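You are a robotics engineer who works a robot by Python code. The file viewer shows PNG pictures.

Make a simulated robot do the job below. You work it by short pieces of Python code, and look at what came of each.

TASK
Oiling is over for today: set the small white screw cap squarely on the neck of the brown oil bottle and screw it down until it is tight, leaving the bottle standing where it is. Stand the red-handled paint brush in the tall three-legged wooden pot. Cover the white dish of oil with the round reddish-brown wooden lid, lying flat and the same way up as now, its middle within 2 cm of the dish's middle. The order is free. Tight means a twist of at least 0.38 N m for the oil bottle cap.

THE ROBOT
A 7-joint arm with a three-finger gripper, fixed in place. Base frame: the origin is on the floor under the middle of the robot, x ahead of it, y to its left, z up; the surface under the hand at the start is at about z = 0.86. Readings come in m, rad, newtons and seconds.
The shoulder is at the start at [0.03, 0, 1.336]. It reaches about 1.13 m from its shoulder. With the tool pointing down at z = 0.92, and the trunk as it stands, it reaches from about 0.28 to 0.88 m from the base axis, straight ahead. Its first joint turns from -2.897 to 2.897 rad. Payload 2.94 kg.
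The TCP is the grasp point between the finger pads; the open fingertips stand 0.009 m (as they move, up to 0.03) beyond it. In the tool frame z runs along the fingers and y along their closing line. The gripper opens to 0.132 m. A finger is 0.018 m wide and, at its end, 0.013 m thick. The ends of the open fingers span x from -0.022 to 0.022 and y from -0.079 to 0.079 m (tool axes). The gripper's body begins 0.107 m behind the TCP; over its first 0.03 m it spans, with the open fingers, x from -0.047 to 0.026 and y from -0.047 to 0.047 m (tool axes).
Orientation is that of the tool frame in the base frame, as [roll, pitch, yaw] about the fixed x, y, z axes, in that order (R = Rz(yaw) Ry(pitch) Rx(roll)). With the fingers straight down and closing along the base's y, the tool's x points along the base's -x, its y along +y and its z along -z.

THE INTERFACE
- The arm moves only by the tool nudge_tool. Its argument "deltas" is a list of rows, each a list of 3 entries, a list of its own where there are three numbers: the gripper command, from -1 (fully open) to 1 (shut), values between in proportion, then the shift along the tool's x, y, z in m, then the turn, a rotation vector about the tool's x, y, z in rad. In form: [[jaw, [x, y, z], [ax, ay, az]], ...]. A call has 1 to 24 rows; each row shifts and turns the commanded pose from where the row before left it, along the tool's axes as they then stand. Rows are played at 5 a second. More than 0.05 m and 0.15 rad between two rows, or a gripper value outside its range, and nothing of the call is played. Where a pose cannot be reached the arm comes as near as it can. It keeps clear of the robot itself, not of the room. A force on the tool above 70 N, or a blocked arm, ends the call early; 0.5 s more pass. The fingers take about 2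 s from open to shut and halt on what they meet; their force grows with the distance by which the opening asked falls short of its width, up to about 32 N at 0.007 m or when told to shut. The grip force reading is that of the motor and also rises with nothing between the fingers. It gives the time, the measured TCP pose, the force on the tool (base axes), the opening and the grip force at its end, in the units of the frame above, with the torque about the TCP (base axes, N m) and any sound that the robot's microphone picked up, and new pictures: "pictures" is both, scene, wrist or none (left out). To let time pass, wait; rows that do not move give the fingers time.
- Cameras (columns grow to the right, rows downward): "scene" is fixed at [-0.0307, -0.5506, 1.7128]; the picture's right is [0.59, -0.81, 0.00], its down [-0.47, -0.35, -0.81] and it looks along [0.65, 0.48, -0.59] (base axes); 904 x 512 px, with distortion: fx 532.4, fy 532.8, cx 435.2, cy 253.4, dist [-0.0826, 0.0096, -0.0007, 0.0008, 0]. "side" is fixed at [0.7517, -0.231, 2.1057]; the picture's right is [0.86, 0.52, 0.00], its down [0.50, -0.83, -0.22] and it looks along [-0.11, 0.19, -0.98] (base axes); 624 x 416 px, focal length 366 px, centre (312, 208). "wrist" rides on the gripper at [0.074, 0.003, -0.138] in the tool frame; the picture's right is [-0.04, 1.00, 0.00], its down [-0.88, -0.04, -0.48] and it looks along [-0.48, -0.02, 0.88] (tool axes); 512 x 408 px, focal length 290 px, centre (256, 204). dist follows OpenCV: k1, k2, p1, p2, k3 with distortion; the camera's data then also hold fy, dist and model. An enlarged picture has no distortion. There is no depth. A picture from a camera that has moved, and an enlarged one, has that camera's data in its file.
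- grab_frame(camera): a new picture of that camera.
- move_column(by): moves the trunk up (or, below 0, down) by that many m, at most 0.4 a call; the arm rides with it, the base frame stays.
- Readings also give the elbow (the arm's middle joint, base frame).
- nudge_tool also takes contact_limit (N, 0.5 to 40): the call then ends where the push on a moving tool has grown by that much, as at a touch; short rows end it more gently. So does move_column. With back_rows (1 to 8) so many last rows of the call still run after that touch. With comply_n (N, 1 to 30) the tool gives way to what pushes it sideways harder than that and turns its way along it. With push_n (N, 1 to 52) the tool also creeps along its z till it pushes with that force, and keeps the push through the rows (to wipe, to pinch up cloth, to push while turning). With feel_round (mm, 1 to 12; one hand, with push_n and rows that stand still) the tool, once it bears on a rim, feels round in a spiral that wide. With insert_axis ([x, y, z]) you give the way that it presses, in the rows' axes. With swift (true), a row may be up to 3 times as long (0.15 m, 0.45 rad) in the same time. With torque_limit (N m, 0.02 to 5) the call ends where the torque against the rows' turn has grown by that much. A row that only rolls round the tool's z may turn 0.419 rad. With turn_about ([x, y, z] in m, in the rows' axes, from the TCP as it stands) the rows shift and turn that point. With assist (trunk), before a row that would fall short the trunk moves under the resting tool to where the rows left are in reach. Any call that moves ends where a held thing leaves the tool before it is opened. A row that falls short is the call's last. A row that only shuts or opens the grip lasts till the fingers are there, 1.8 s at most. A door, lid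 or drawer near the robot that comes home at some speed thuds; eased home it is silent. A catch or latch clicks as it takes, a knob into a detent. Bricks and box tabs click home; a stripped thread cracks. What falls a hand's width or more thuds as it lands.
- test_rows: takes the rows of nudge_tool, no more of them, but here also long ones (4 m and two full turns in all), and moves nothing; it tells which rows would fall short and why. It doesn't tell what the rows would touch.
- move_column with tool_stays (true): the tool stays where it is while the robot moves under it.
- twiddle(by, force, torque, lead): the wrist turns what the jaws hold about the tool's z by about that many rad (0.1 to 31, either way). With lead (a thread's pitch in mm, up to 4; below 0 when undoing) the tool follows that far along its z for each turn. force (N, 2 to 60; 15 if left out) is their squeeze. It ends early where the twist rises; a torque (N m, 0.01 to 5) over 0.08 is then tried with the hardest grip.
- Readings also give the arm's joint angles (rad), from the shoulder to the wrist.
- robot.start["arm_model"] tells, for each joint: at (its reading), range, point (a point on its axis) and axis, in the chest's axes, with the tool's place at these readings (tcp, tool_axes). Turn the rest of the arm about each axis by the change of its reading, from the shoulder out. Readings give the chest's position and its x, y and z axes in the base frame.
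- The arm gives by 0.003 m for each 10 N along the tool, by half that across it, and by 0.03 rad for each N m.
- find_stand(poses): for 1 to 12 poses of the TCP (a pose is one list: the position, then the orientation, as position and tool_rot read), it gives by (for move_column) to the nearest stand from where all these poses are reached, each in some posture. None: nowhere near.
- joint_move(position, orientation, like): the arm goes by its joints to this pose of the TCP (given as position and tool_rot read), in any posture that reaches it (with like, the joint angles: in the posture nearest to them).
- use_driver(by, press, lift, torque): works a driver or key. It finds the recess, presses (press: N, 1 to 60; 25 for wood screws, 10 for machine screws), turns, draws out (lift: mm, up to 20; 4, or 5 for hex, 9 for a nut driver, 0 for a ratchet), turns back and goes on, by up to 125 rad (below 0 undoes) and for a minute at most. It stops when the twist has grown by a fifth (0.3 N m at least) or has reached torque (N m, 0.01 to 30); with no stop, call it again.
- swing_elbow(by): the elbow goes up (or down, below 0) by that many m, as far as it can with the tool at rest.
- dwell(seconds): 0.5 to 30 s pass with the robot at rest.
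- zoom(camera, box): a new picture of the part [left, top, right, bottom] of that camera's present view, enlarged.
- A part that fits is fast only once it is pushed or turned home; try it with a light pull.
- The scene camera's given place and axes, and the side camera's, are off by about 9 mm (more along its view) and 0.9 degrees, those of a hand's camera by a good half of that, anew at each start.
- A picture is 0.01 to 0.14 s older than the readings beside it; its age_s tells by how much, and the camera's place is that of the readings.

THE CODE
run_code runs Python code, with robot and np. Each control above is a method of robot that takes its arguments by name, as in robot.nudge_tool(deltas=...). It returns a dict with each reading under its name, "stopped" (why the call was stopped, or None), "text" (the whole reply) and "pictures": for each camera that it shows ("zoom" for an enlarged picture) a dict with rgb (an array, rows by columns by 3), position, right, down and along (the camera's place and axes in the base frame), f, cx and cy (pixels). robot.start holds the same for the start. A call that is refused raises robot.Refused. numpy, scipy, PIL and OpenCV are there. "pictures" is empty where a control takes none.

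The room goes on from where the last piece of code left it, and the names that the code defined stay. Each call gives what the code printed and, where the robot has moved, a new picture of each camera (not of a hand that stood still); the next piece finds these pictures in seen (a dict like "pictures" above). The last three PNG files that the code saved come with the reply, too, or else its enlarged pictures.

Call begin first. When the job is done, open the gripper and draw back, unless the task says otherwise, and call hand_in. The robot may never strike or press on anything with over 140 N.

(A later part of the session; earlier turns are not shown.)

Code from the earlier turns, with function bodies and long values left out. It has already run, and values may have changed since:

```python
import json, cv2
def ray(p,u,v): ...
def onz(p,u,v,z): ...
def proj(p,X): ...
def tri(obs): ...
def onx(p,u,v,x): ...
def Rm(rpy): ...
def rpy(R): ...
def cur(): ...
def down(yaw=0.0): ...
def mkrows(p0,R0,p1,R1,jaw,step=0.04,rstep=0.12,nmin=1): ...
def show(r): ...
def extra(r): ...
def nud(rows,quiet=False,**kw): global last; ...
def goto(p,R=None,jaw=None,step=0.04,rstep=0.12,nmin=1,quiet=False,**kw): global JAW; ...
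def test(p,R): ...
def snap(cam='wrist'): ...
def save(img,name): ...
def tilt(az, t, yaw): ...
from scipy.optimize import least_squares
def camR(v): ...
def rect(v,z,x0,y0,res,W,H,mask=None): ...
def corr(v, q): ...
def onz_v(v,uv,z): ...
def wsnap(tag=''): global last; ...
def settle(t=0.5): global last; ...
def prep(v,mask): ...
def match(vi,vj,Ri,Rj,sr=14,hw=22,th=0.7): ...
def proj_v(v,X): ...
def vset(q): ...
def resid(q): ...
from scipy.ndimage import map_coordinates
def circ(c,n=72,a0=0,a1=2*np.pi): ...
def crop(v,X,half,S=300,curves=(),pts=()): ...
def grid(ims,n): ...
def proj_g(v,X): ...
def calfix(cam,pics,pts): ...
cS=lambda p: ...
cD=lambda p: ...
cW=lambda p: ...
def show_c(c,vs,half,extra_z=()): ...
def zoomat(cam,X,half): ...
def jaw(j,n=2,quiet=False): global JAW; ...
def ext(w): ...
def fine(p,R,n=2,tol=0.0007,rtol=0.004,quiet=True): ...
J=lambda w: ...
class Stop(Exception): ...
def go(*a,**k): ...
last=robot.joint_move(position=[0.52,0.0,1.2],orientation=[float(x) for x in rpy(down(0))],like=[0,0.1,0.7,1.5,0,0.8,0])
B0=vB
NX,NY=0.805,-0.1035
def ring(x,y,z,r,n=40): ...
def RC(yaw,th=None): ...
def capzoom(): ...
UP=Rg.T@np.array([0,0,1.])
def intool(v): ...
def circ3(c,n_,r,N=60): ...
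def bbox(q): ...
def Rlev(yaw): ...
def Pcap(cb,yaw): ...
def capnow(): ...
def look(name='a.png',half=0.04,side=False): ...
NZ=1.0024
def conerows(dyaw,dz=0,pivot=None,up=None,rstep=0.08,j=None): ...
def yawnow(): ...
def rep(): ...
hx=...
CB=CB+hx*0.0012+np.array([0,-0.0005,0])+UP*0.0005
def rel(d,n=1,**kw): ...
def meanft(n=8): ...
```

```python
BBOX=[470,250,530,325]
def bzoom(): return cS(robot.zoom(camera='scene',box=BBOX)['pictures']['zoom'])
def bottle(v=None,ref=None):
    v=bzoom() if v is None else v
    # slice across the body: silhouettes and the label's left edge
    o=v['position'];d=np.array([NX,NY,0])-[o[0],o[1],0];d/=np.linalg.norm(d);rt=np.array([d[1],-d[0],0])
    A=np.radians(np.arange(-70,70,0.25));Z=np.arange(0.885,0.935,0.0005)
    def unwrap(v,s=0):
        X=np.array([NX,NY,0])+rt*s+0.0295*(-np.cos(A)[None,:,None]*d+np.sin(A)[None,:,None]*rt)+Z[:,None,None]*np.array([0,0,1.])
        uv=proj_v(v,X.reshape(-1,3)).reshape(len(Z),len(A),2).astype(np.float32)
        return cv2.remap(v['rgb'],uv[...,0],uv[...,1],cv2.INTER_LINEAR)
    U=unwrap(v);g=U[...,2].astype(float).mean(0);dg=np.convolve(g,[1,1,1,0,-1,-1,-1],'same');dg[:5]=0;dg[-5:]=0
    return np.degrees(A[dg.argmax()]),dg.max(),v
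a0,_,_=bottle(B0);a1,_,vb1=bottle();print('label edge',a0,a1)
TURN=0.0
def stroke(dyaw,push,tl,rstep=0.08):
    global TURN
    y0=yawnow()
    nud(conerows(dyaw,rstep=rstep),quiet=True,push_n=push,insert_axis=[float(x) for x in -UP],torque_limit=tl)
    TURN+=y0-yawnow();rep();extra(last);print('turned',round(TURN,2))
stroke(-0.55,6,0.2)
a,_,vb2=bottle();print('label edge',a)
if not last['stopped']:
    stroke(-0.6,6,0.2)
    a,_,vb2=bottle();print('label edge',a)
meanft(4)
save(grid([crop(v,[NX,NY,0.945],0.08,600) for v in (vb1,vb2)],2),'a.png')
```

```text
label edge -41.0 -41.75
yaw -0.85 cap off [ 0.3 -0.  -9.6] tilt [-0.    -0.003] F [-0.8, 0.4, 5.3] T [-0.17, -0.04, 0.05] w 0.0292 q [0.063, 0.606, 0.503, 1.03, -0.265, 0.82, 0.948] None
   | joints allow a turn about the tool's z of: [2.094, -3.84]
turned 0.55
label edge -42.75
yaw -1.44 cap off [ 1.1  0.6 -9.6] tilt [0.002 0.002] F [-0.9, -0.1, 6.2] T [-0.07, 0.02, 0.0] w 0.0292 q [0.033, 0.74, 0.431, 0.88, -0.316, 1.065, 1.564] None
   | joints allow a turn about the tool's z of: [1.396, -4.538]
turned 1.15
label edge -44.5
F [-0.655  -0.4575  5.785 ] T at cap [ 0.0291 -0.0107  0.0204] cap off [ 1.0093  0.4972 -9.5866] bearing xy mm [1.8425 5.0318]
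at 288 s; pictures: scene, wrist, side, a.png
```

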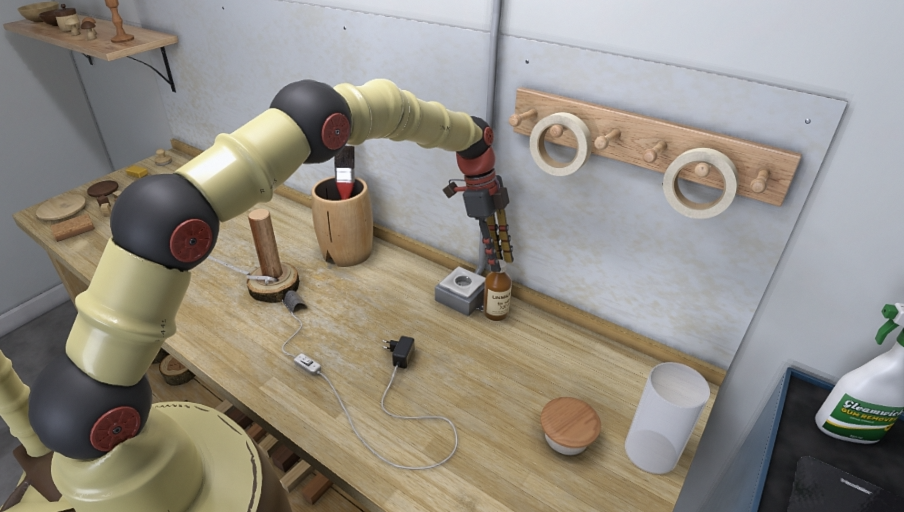

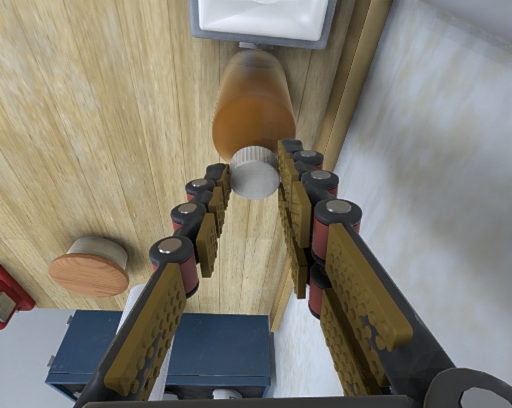

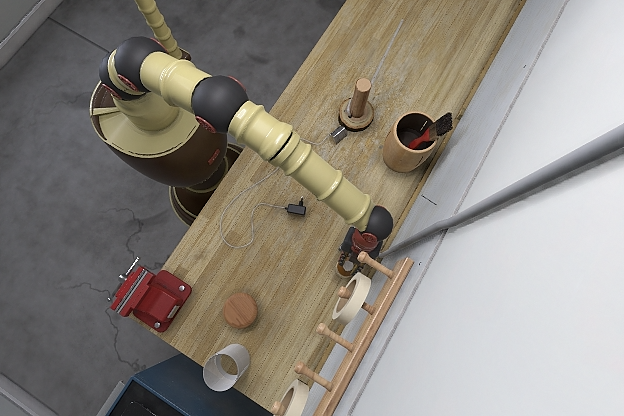

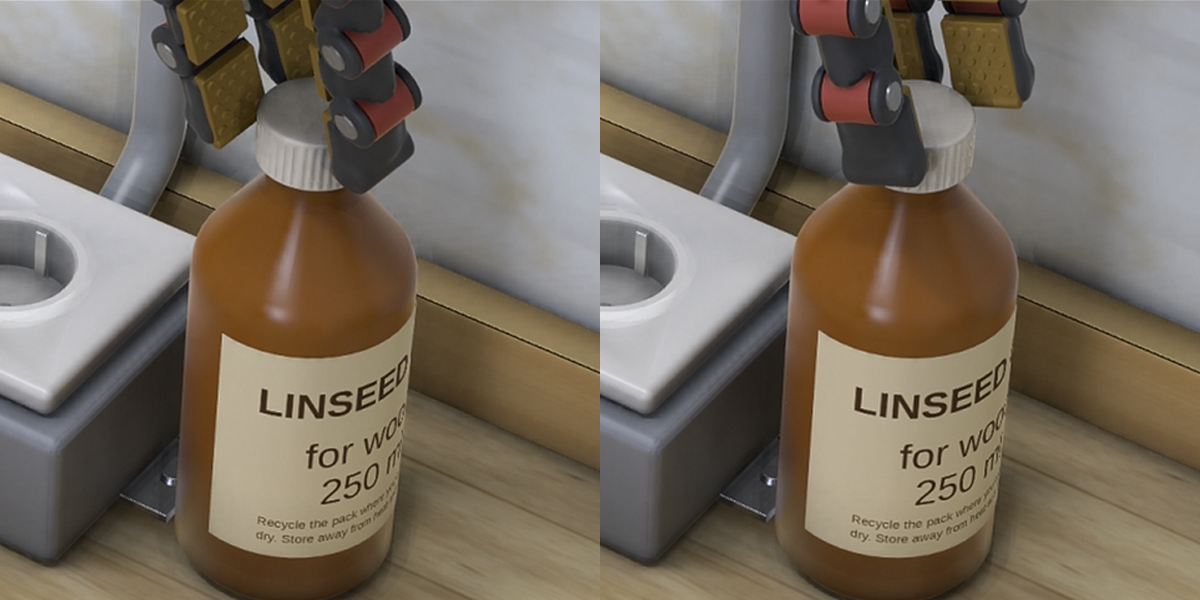

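```python
def unload():
    for i in range(5):
        settle();fz=last['mean force'][2]
        if fz<1.5: break
        rel([0,0,min(0.004,fz*0.0003)],2)
    print('unloaded',last['mean force'])
unload()
cb_w,_=capnow();print(cb_w)
jaw(J(0.046),4,quiet=True);settle();rep()
vfree=bzoom()
CBold=CB.copy()
nud(conerows(0.55-yawnow(),rstep=0.1),quiet=True,contact_limit=4);rep()
if last['stopped']: raise Stop()
CB=np.array([0,0.001,0.0215])-UP*0.0069;print(CB)
CZ=NZ-0.0095
go(Pcap([NX,NY,CZ],0.55),Rlev(0.55),step=0.002,contact_limit=3,quiet=True);settle();rep()
L6=look(half=0.035)
```

```text
unloaded [-0.47, 0.36, -0.28]
[ 0.8062 -0.1029  0.9929]
yaw -1.45 cap off [ 0.8  0.5 -9.3] tilt [-0.003 -0.004] F [0.4, -1.1, -0.8] T [-0.05, 0.03, -0.01] w 0.0462 q [0.035, 0.73, 0.436, 0.888, -0.311, 1.056, 1.562] None
yaw 0.55 cap off [-0.3 -0.6 -9.4] tilt [ 0.003 -0.003] F [-0.3, -0.4, 0.4] T [-0.04, 0.0, 0.0] w 0.0462 q [0.208, 0.604, 0.496, 1.044, 0.267, 0.808, -0.923] None
[0.0019 0.001  0.0281]
yaw 0.55 cap off [ 0.8 -0.1 -8.3] tilt [ 0.003 -0.003] F [0.1, -0.7, 0.6] T [-0.01, 0.0, -0.02] w 0.0462 q [0.204, 0.614, 0.497, 1.037, 0.267, 0.803, -0.922] None
cap bottom [ 0.8058 -0.1036  0.9941] off mm [ 0.8413 -0.1089 -8.2778] tilt [ 0.003  -0.0029]
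at 300 s; pictures: scene, wrist, side, a.png
```

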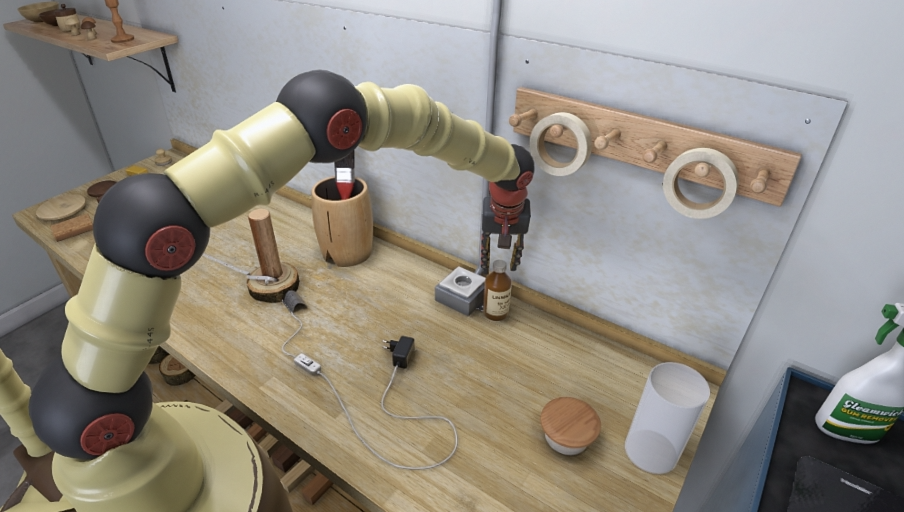

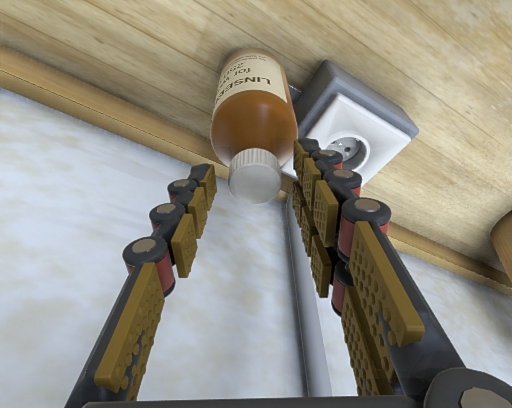

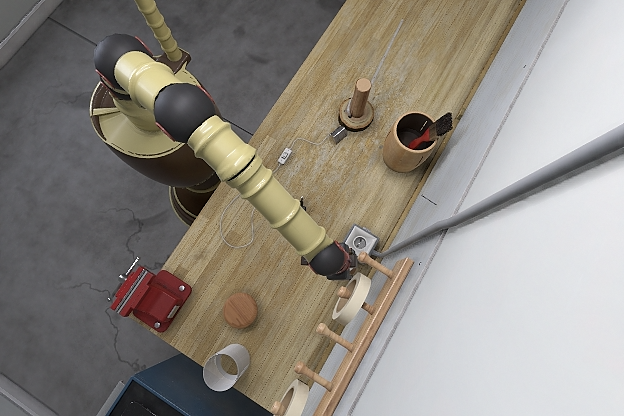

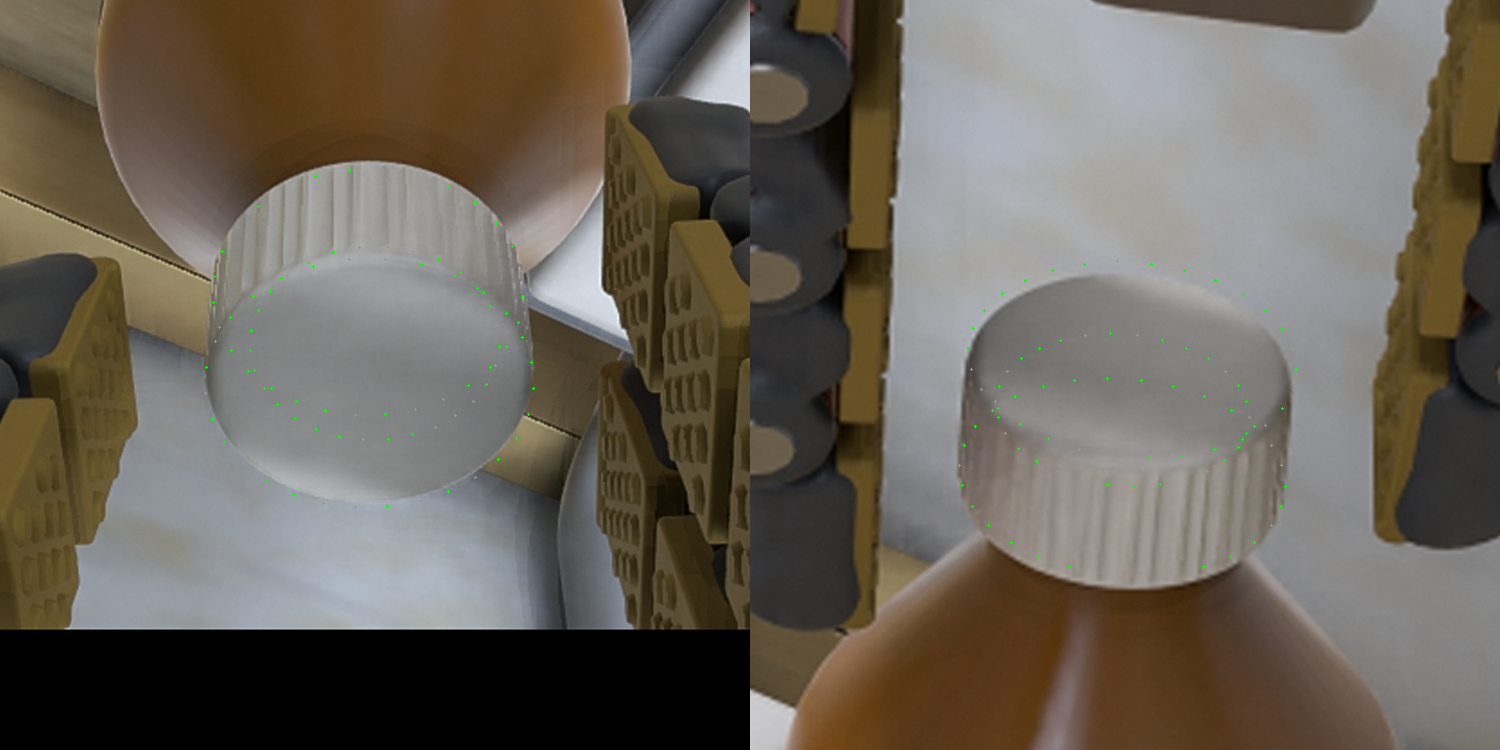

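```python
rel([0,0,-0.001],1)
jaw(J(0.035),2,quiet=True);jaw(1,4,quiet=True);settle();rep()
a,_,vb1=bottle();print('label edge',a)
for i in range(4):
    stroke(-0.5,12,0.15)
    a_,_,vb2=bottle();print('label edge',a_)
    if last['stopped'] or abs(a_-a)>4: break
meanft(4)
save(grid([crop(v,[NX,NY,0.945],0.08,600) for v in (vb1,vb2)],2),'a.png')
```

```text
yaw 0.55 cap off [ 1.7  1.6 -9.7] tilt [-0.007 -0.001] F [-0.3, 1.4, -0.1] T [0.0, 0.02, -0.01] w 0.0296 q [0.204, 0.607, 0.504, 1.045, 0.272, 0.784, -0.929] None
label edge -44.25
yaw 0.05 cap off [  2.   -0.8 -11.4] tilt [-0.006  0.002] F [-1.3, 0.4, 13.5] T [-0.1, 0.01, 0.06] w 0.0296 q [0.155, 0.576, 0.51, 1.103, 0.091, 0.67, -0.267] None
   | joints allow a turn about the tool's z of: [3.142, -2.618]
turned 1.65
label edge -44.75
yaw -0.45 cap off [  3.4  -0.6 -10.9] tilt [-0.008  0.005] F [0.6, -1.7, 11.9] T [-0.18, 0.04, 0.01] w 0.0296 q [0.099, 0.579, 0.51, 1.1, -0.157, 0.684, 0.457] None
   | joints allow a turn about the tool's z of: [2.443, -3.316]
turned 2.14
label edge -45.0
yaw -0.95 cap off [  1.8  -0.8 -10.8] tilt [-0.003  0.005] F [-0.2, -4.8, 10.9] T [-0.35, 0.1, 0.0] w 0.0296 q [0.054, 0.642, 0.485, 1.012, -0.3, 0.84, 1.082] None
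   | joints allow a turn about the tool's z of: [1.92, -4.014]
turned 2.65
label edge -46.75
yaw -1.45 cap off [  0.4  -0.2 -11.7] tilt [0.001 0.007] F [0.1, -3.7, 12.0] T [-0.26, 0.12, 0.03] w 0.0296 q [0.031, 0.759, 0.422, 0.885, -0.326, 1.052, 1.581] None
   | joints allow a turn about the tool's z of: [1.396, -4.538]
turned 3.15
label edge -48.00000000000001
F [-0.955  -3.5625 11.4625] T at cap [-0.1391  0.1429  0.0266] cap off [  0.6604  -0.1617 -11.6656] bearing xy mm [-12.466  -12.1393]
at 314 s; pictures: scene, wrist, side, a.png
```

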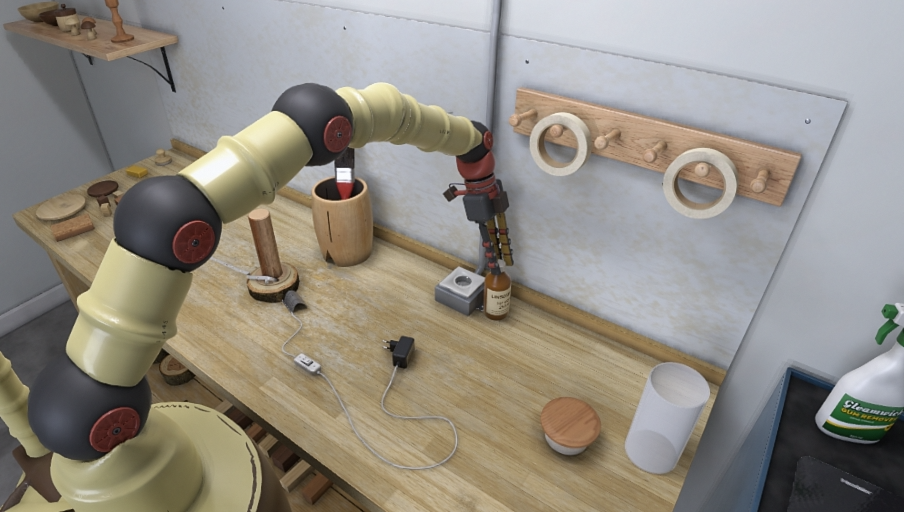

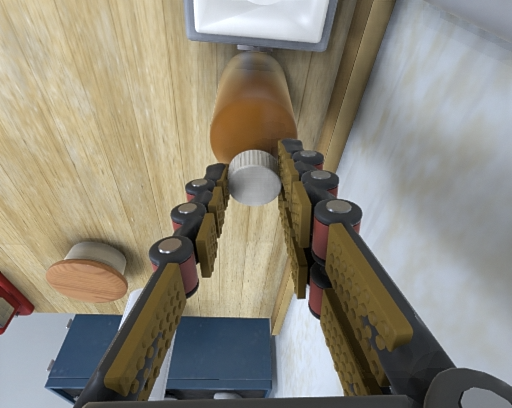

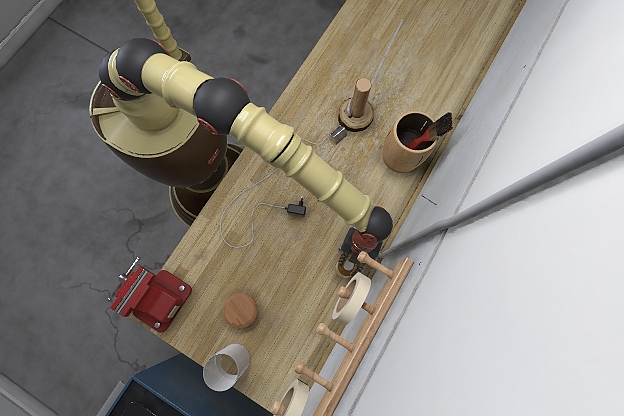

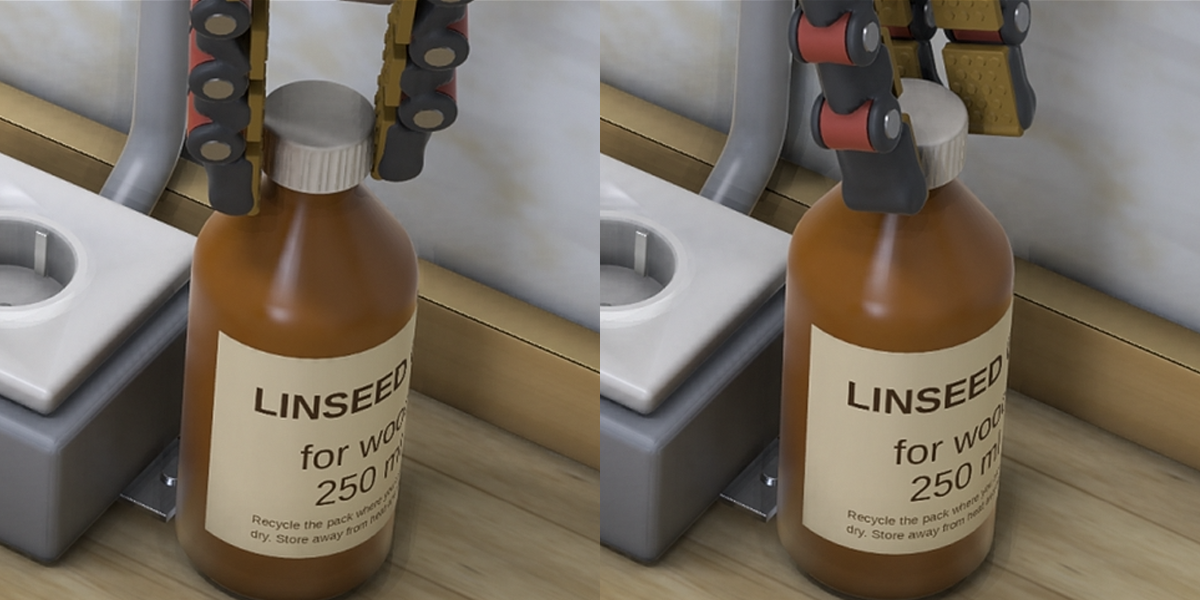

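```python
def regrip_pose(yaw=0.55):
    unload()
    jaw(J(0.046),4,quiet=True);settle();rep()
    nud(conerows(yaw-yawnow(),rstep=0.1),quiet=True,contact_limit=4);settle();rep()
    if last['stopped']: raise Stop()
regrip_pose()
L7=look(half=0.035,name='a.png')
save(grid([crop(v,[NX,NY,NZ],0.025,600) for v in (L6[1],L7[1])],2),'b.png')
print(bottle()[0])
```

```text
unloaded [0.97, -1.51, 0.44]
yaw -1.45 cap off [-0.   2.3 -9.8] tilt [ 0.003 -0.005] F [-0.6, -0.2, -0.1] T [-0.01, 0.04, 0.01] w 0.0465 q [0.033, 0.75, 0.424, 0.892, -0.312, 1.052, 1.571] None
yaw 0.55 cap off [ -0.8   1.3 -10. ] tilt [ 0.    -0.002] F [-0.5, -0.4, 0.8] T [-0.02, 0.03, -0.02] w 0.0465 q [0.206, 0.616, 0.49, 1.054, 0.271, 0.789, -0.925] None
cap bottom [ 0.8042 -0.1022  0.9924] off mm [-0.7699  1.2587 -9.968 ] tilt [ 0.0002 -0.0023]
-44.5
at 326 s; pictures: scene, wrist, side, a.png, b.png
```

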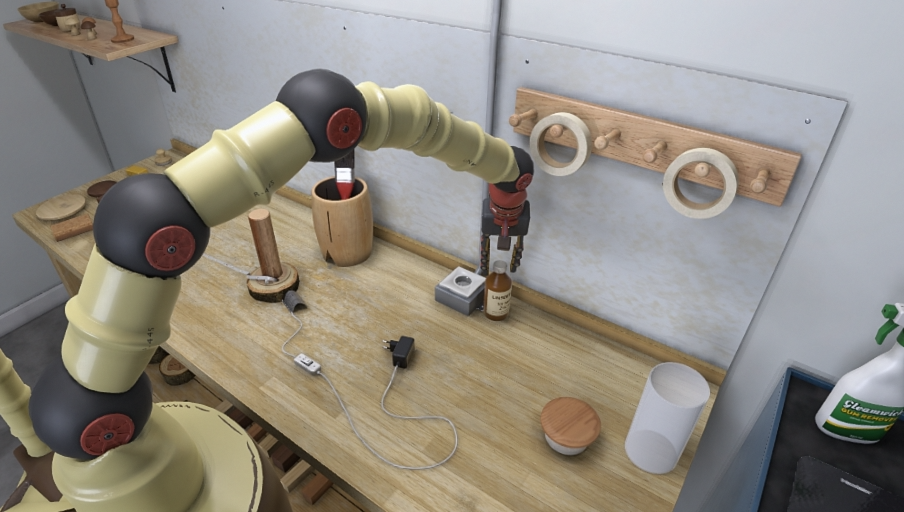

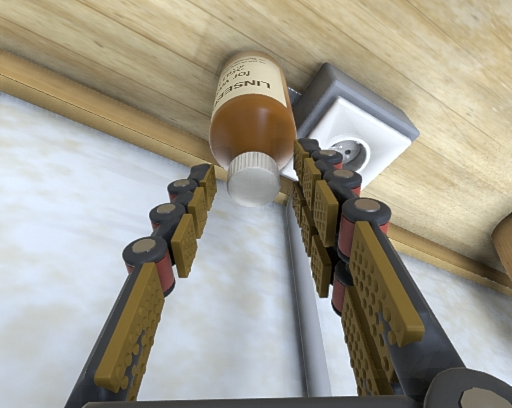

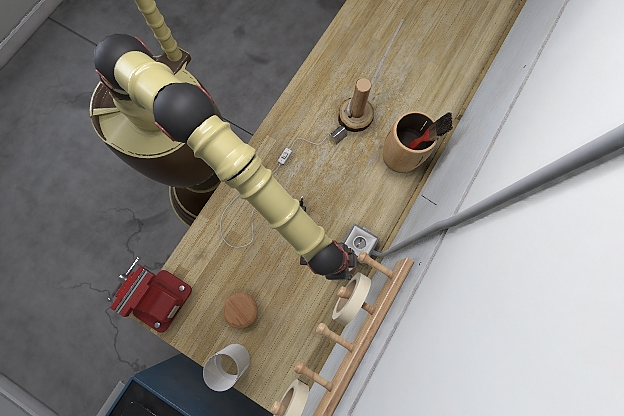

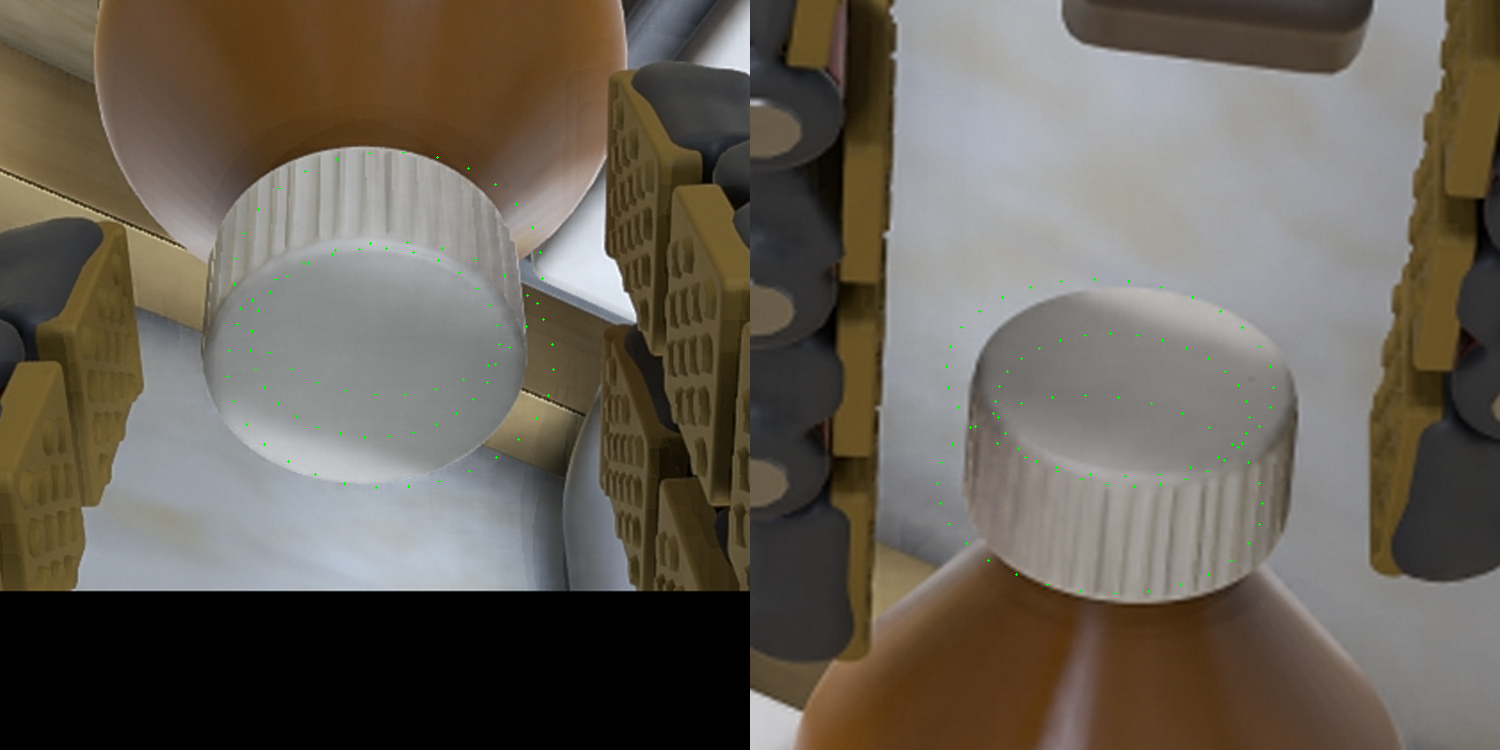

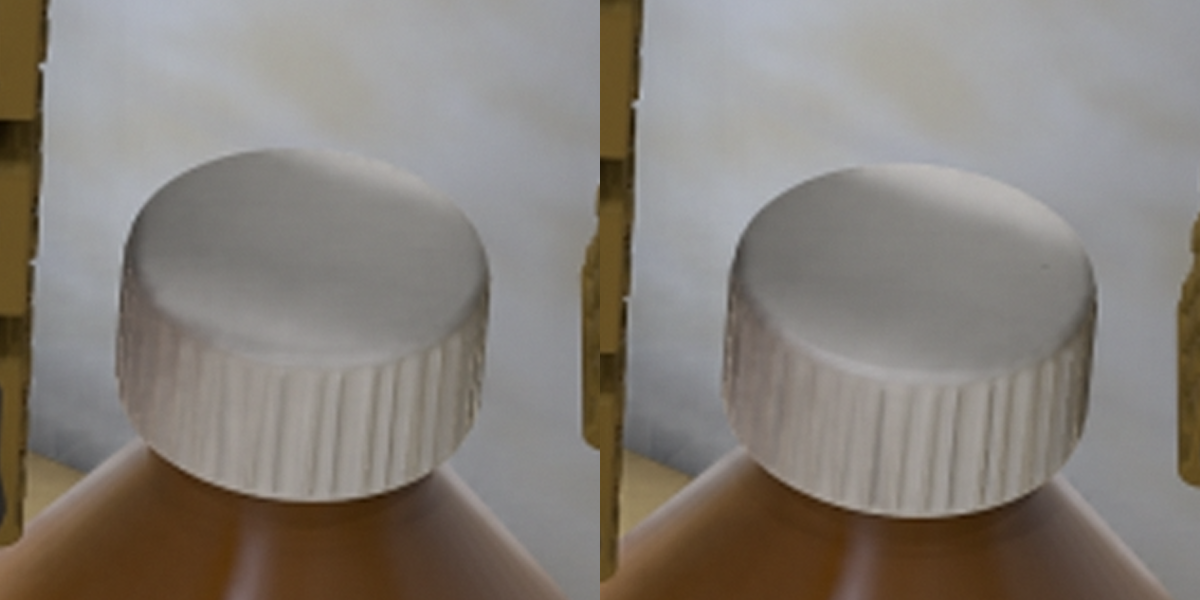

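```python
CB=CB+hx*0.0006
rel([0.0007,-0.0008,0.0],1)
jaw(J(0.035),2,quiet=True);jaw(1,4,quiet=True);settle();rep();extra(last)
a,_,vb1=bottle();print('label edge',a)
for i in range(4):
    stroke(-0.5,14,0.15)
    a_,_,vb2=bottle();print('label edge',a_)
    if last['stopped'] or abs(a_-a)>5: break
meanft(4)
save(grid([crop(v,[NX,NY,0.945],0.08,600) for v in (vb1,vb2)],2),'a.png')
```

```text
yaw 0.55 cap off [ -0.5  -0.8 -10.8] tilt [-0.002 -0.006] F [-0.5, 0.8, -0.7] T [-0.03, 0.05, 0.0] w 0.0299 q [0.209, 0.614, 0.492, 1.054, 0.281, 0.787, -0.934] None
   | mean force: [-0.37, 0.53, 0.01]
label edge -44.0
yaw 0.05 cap off [  0.8  -0.5 -11.5] tilt [-0.006 -0.002] F [-2.8, 1.0, 15.2] T [0.0, -0.04, 0.01] w 0.0299 q [0.159, 0.581, 0.499, 1.114, 0.098, 0.668, -0.276] None
   | joints allow a turn about the tool's z of: [3.142, -2.618]
turned 3.65
label edge -44.75
yaw -0.45 cap off [  2.6  -0.9 -12.1] tilt [-0.011 -0.002] F [-0.1, 0.0, 13.5] T [-0.11, -0.02, 0.05] w 0.0299 q [0.103, 0.585, 0.497, 1.108, -0.145, 0.681, 0.45] None
   | joints allow a turn about the tool's z of: [2.443, -3.316]
turned 4.14
label edge -45.0
yaw -0.94 cap off [  0.7   0.4 -11.3] tilt [-0.012  0.002] F [-0.4, -2.3, 15.0] T [-0.23, 0.05, 0.16] w 0.0299 q [0.056, 0.644, 0.476, 1.028, -0.297, 0.824, 1.075] None
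   | joints allow a turn about the tool's z of: [1.92, -4.014]
turned 4.64
label edge -58.75
F [-0.2775 -1.11   15.135 ] T at cap [-0.1147  0.1316  0.0983] cap off [  0.742    0.4426 -11.3167] bearing xy mm [-8.6956 -7.5801]
at 337 s; pictures: scene, wrist, side, a.png
```

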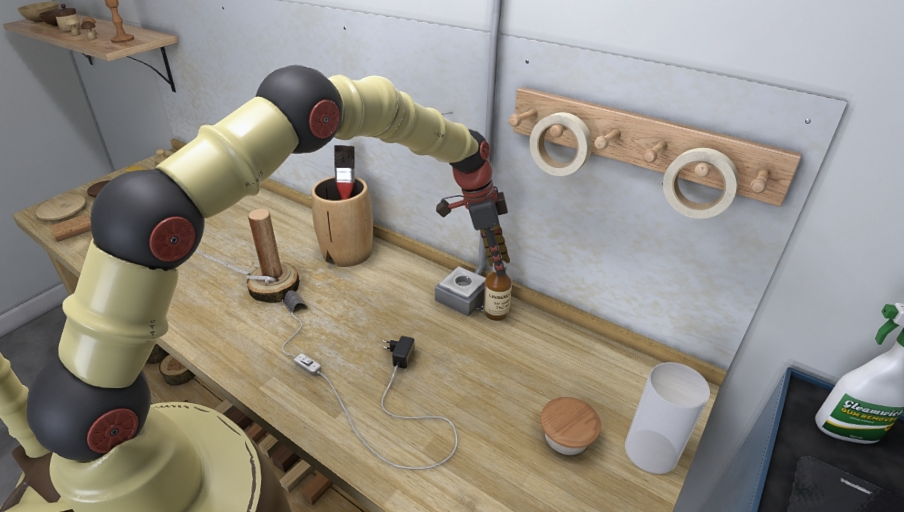

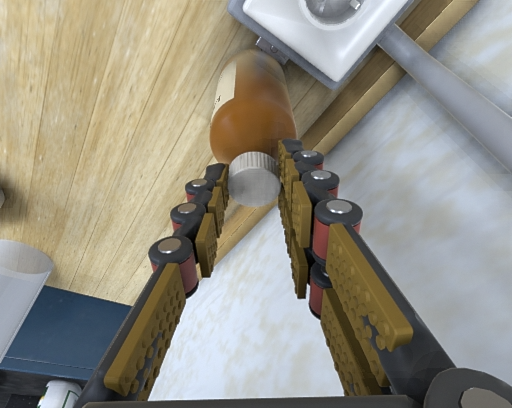

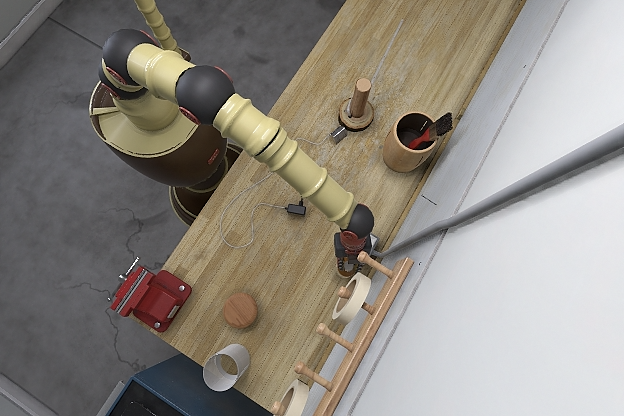

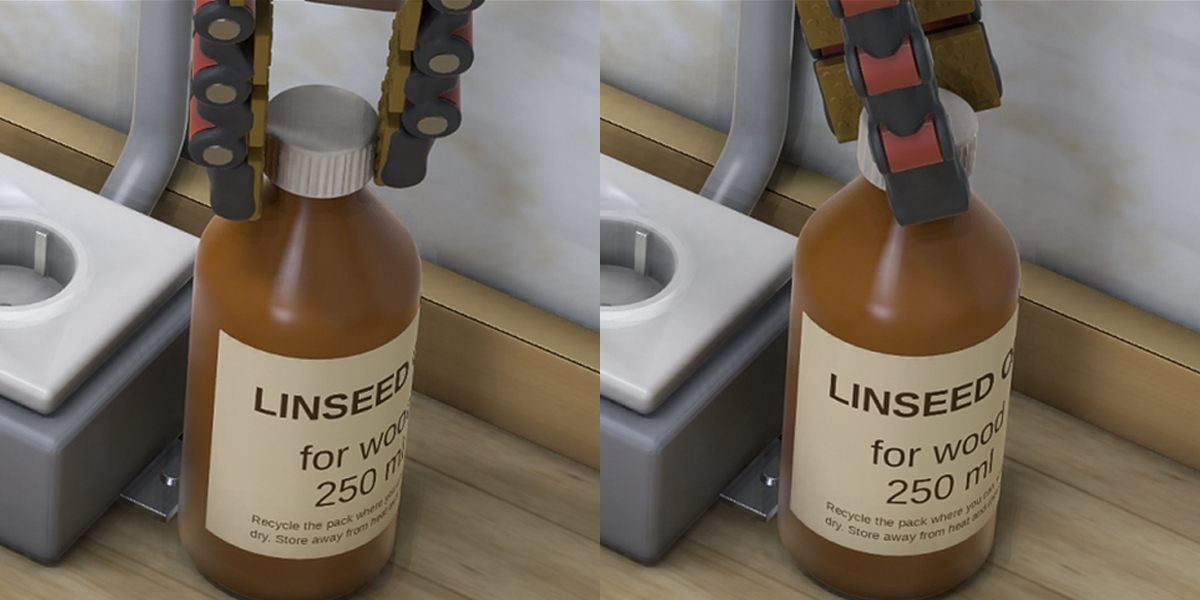

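```python
unload()
rel([0,0,0.0003],1)
nud(conerows(0.40,rstep=0.04),quiet=True,torque_limit=0.1);settle();rep();extra(last)
print('label edge',bottle()[0]);meanft(4)
def press(push,n=4):
    nud([[1.0,[0,0,0],[0,0,0]]]*n,quiet=True,push_n=push,insert_axis=[float(x) for x in -UP]);rep();extra(last)
cz0=capzoom()
press(15);press(30,6);meanft(4)
cz1=capzoom();print('label edge',bottle()[0])
save(np.hstack([cz0['rgb'],cz1['rgb']]),'a.png')
```

```text
Traceback (most recent call last):
  File "code51", line 2, in <module>
    unload()
    ~~~~~~^^
  File "code47", line 7, in unload
    print('unloaded',last['mean force'])
                     ~~~~^^^^^^^^^^^^^^
KeyError: 'mean force'
at 343 s; pictures: scene, wrist, side
```

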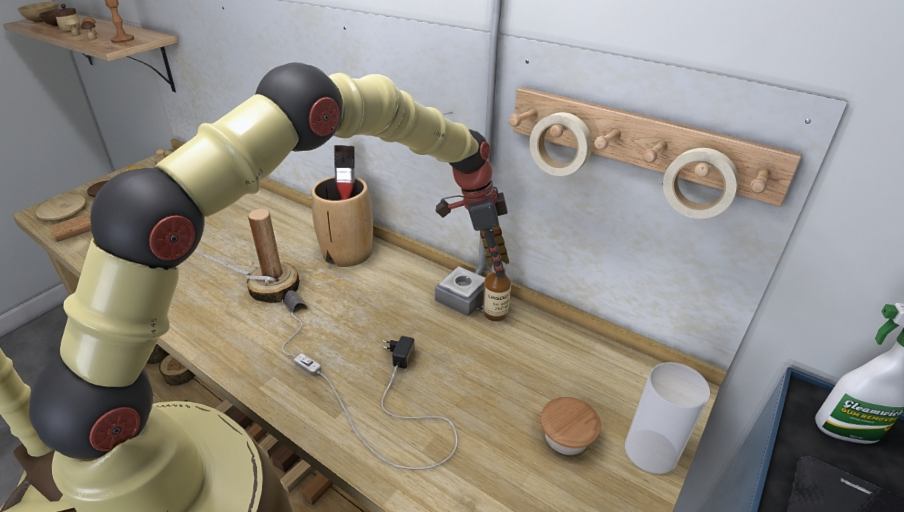

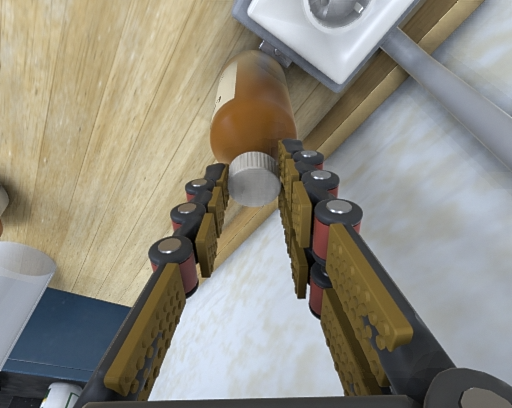

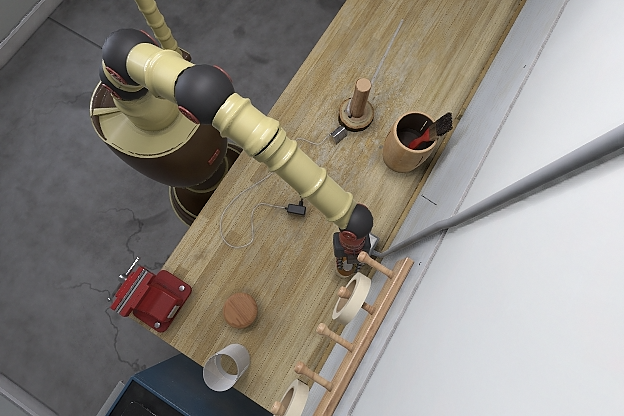

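```python
meanft(5);rep()
a,_,vb2=bottle();print(a)
save(grid([crop(v,[NX,NY,0.935],0.09,600) for v in (B0,vb2)],2),'a.png')
```

```text
F [ 0.358 -0.548 -0.004] T at cap [-0.0409 -0.0321 -0.0191] cap off [ -0.1173  -0.0725 -10.8645] bearing xy mm None
yaw -0.95 cap off [ -0.1  -0.1 -10.9] tilt [-0.005 -0.003] F [0.9, -0.3, 0.0] T [-0.08, -0.06, -0.02] w 0.0299 q [0.058, 0.628, 0.482, 1.042, -0.291, 0.824, 1.075] None
-67.0
at 346 s; pictures: scene, wrist, side, a.png
```

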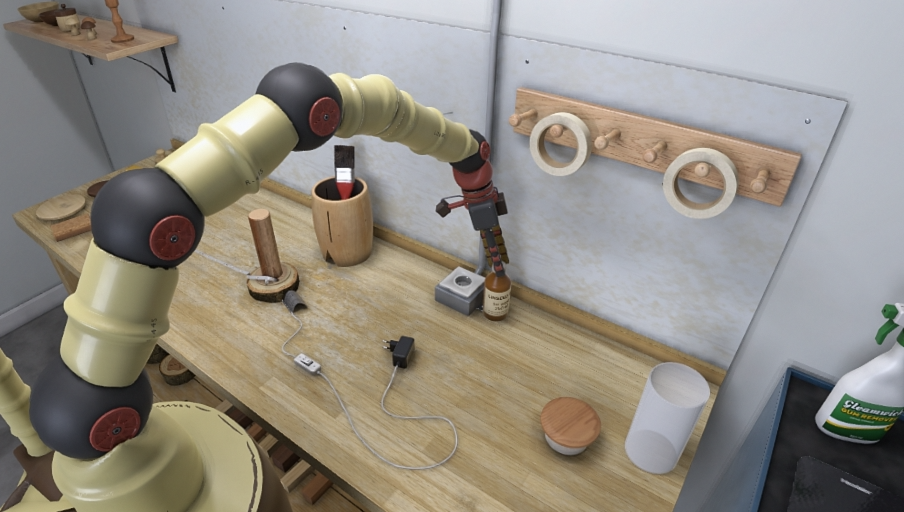

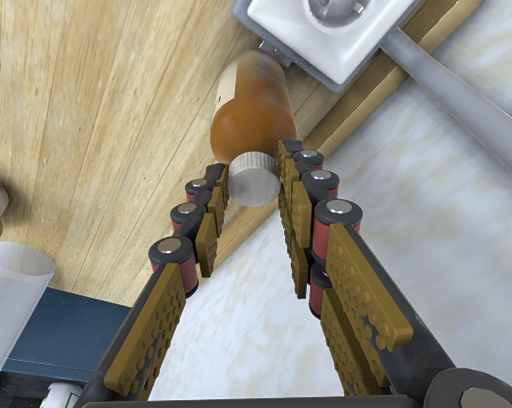

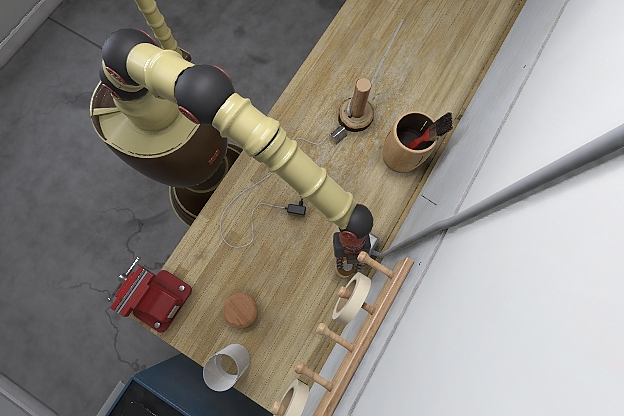

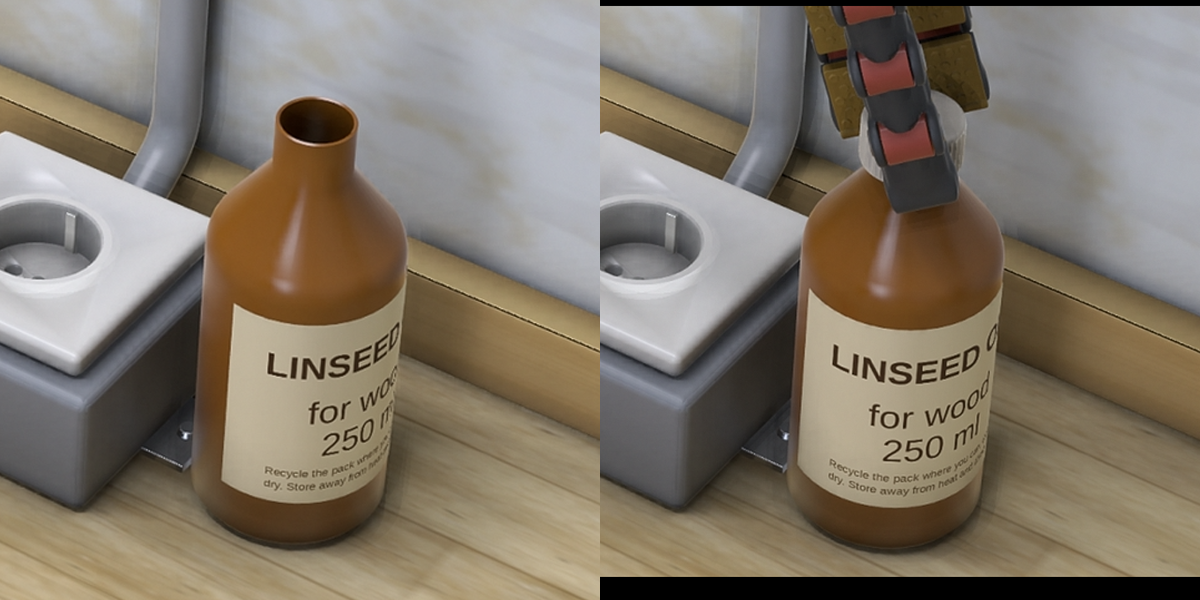

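```python
def unload():
    for i in range(6):
        settle();fz=last['mean force'][2]
        if fz<1.5: break
        rel([0,0,min(0.004,fz*0.0003)],2)
    settle();print('unloaded',last['mean force'])
def bpose(v=None):
    v=bzoom() if v is None else v
    o=B0['position'];d=np.array([NX,NY,0])-[o[0],o[1],0];d/=np.linalg.norm(d);rt=np.array([d[1],-d[0],0])
    A=np.radians(np.arange(-45,45,1.0));Z=np.arange(0.872,0.945,0.0007)
    def un(v,s,t,psi):
        X=np.array([NX,NY,0])+rt*s+d*t+0.0295*(-np.cos(A+psi)[None,:,None]*d+np.sin(A+psi)[None,:,None]*rt)+Z[:,None,None]*np.array([0,0,1.])
        uv=proj_v(v,X.reshape(-1,3))
        return map_coordinates(v['g'],[uv[:,1],uv[:,0]],order=1)
    for w in (v,B0):
        if 'g' not in w: w['g']=cv2.GaussianBlur(w['rgb'][...,2].astype(np.float32),(0,0),1.5)
    nz=lambda x:(x-x.mean())/x.std()
    ref=nz(un(B0,0,0,0))
    f=lambda q:nz(un(v,q[0]/1000,q[1]/1000,np.radians(q[2])))-ref
    best=min(([0,0,ps] for ps in range(-45,46,2)),key=lambda q:(f(q)**2).sum())
    s=least_squares(f,best,diff_step=None,x_scale=1,method='lm')
    dd=rt*s.x[0]+d*s.x[1]
    print('bottle shift mm',np.round(dd[:2],1),'turn deg %.1f'%s.x[2],'rms %.2f'%np.sqrt((s.fun**2).mean()))
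    return dd,s.x[2],v
bpose(vb1);bpose(vb2)
nud(conerows(0.45,rstep=0.04),quiet=True,torque_limit=0.1);settle();rep();extra(last)
bpose();meanft(4)
def press(push,n=4):
    nud([[1.0,[0,0,0],[0,0,0]]]*n,quiet=True,push_n=push,insert_axis=[float(x) for x in -UP]);rep();extra(last)
cz0=capzoom()
press(15);press(30,6);meanft(4)
cz1=capzoom();bpose()
save(np.hstack([cz0['rgb'],cz1['rgb']]),'a.png')
```

```text
bottle shift mm [-0.3 -1. ] turn deg -5.0 rms 0.08
bottle shift mm [-2.2  0.1] turn deg -20.4 rms 0.25
yaw -0.51 cap off [ -1.9   0.5 -11. ] tilt [-0.001 -0.003] F [0.7, -0.2, -0.9] T [-0.06, -0.03, -0.01] w 0.0299 q [0.094, 0.578, 0.497, 1.115, -0.171, 0.696, 0.529] None
   | mean force: [0.32, 0.13, -0.31]
bottle shift mm [-2.3 -0.3] turn deg 5.4 rms 0.08
F [-0.0225 -0.22    0.0375] T at cap [-0.0114 -0.0154  0.0037] cap off [ -1.8522   0.4562 -10.9729] bearing xy mm None
yaw -0.51 cap off [ -0.2   0.  -11.4] tilt [-0.003  0.001] F [-5.2, 0.3, 17.8] T [-0.04, 0.22, 0.02] w 0.0299 q [0.094, 0.593, 0.492, 1.101, -0.175, 0.702, 0.532] None
   | mean force: [-3.19, -0.61, 11.52]
   | joints allow a turn about the tool's z of: [2.443, -3.491]
yaw -0.51 cap off [  0.3  -0.4 -12. ] tilt [-0.008  0.004] F [-6.6, -0.6, 31.6] T [-0.11, 0.17, -0.05] w 0.0299 q [0.093, 0.604, 0.49, 1.093, -0.176, 0.698, 0.534] None
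   | mean force: [-6.7, 0.02, 27.78]
   | joints allow a turn about the tool's z of: [2.443, -3.491]
F [-6.8225 -0.77   30.5825] T at cap [-0.039   0.1275 -0.0031] cap off [  0.3523  -0.3238 -12.0595] bearing xy mm [-4.1701 -1.2756]
bottle shift mm [-0.6  0.1] turn deg 5.7 rms 0.12
at 356 s; pictures: scene, wrist, side, a.png
```

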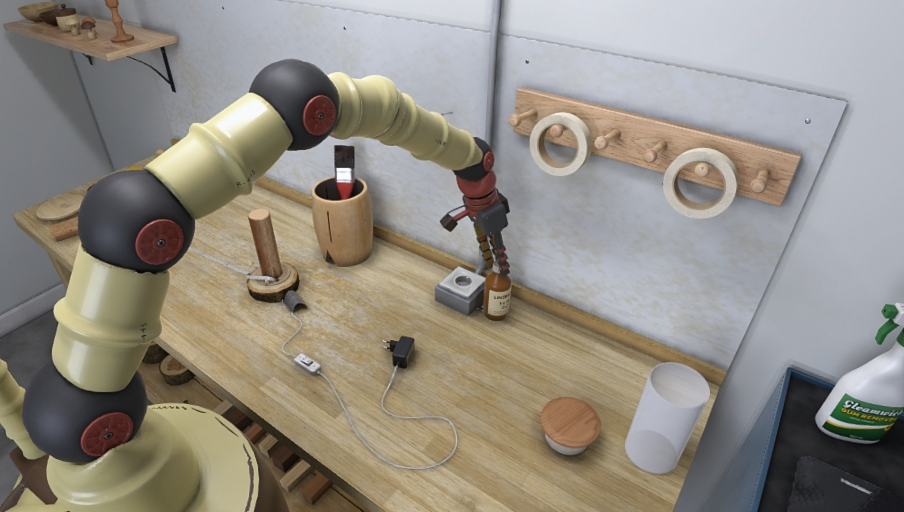

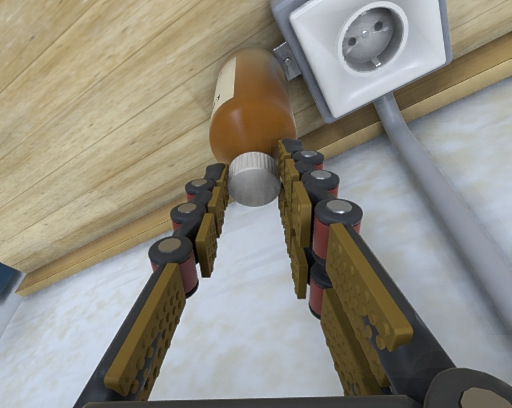

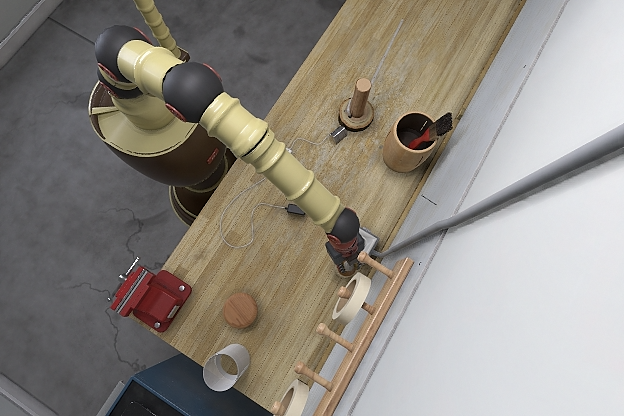

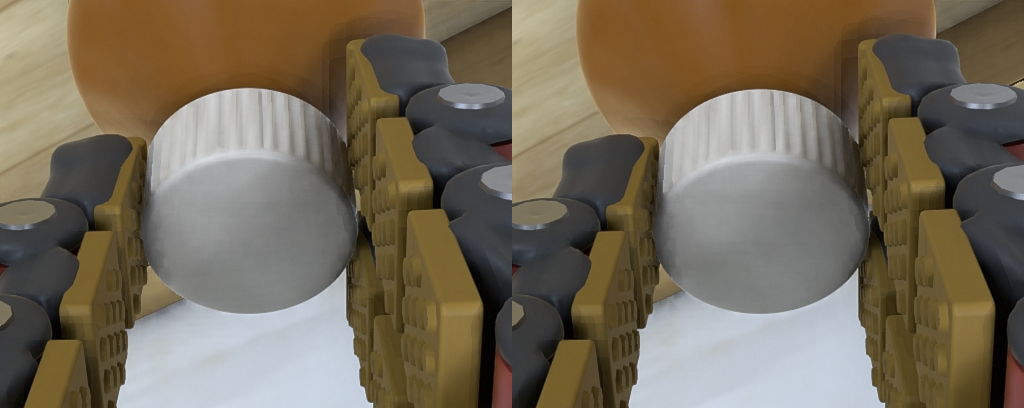

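```python
def ft(n=3,pr=True):
    F=[];T=[]
    for i in range(n):
        settle();F.append(last['mean force']);T.append(last['wrist_torque'])
    F=np.mean(F,0);T=np.mean(T,0);p,R=cur()
    Tc=T-np.cross(R@CB,F)
    cop=(np.array([-Tc[1],Tc[0]])-0.131*F[:2])/max(F[2]+2,1)
    if pr: print('  F',np.round(F,1),'Tcap',np.round(Tc,3),'cop mm',np.round(cop*1000,1),'off',np.round((capnow()[0]-[NX,NY,NZ])*1000,1),'yaw %.3f'%yawnow(),'w',last['width'])
    return F,Tc,cop
def pshift(d,push,n=3):
    p,R=cur();s=R.T@np.array([d[0],d[1],0])/n
    r=nud([[1.0,[float(x) for x in s],[0,0,0]]]*n+[[1.0,[0,0,0],[0,0,0]]],quiet=True,push_n=push,insert_axis=[float(x) for x in -UP])
    if r['stopped']: print(r['stopped'])
def balance(push,it=4,tol=1.5):
    for i in range(it):
        F,Tc,cop=ft(2)
        if np.linalg.norm(F[:2])<tol: break
        d=F[:2]*0.0003;d*=min(1,0.0025/np.linalg.norm(d))
        pshift(d,push)
    else: ft(2)
balance(30)
pshift([-0.002,0],42,5);balance(42)
cz1=capzoom();bpose()
save(np.hstack([cz0['rgb'],cz1['rgb']]),'a.png')
```

```text
F [-6.5 -0.6 30.5] Tcap [-0.053  0.097  0.01 ] cop mm [23.4  0.8] off [  0.5  -0.2 -12.1] yaw -0.508 w 0.0299
  F [-4.9 -0.1 28.5] Tcap [-0.103 -0.005 -0.056] cop mm [21.1 -2.9] off [  0.6   0.3 -10.9] yaw -0.500 w 0.0299
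  F [-2.6 -0.4 29. ] Tcap [-0.073 -0.01  -0.068] cop mm [11.2 -0.7] off [  0.2   0.1 -11.1] yaw -0.500 w 0.0299
  F [-2.5  0.2 30.2] Tcap [-0.091  0.022 -0.016] cop mm [ 9.7 -3.4] off [  0.2   0.1 -11.1] yaw -0.500 w 0.0299
  F [ 0.6 -0.7 29.2] Tcap [-0.048  0.046 -0.027] cop mm [-4.1  1.5] off [  0.6   1.2 -11.4] yaw -0.498 w 0.0299
  F [-0.4 -1.2 41.5] Tcap [-0.036  0.129 -0.007] cop mm [-1.9  2.7] off [  0.7   1.4 -11.5] yaw -0.497 w 0.0299
bottle shift mm [-1.2 -0.5] turn deg 5.8 rms 0.08
at 367 s; pictures: scene, wrist, side, a.png
```

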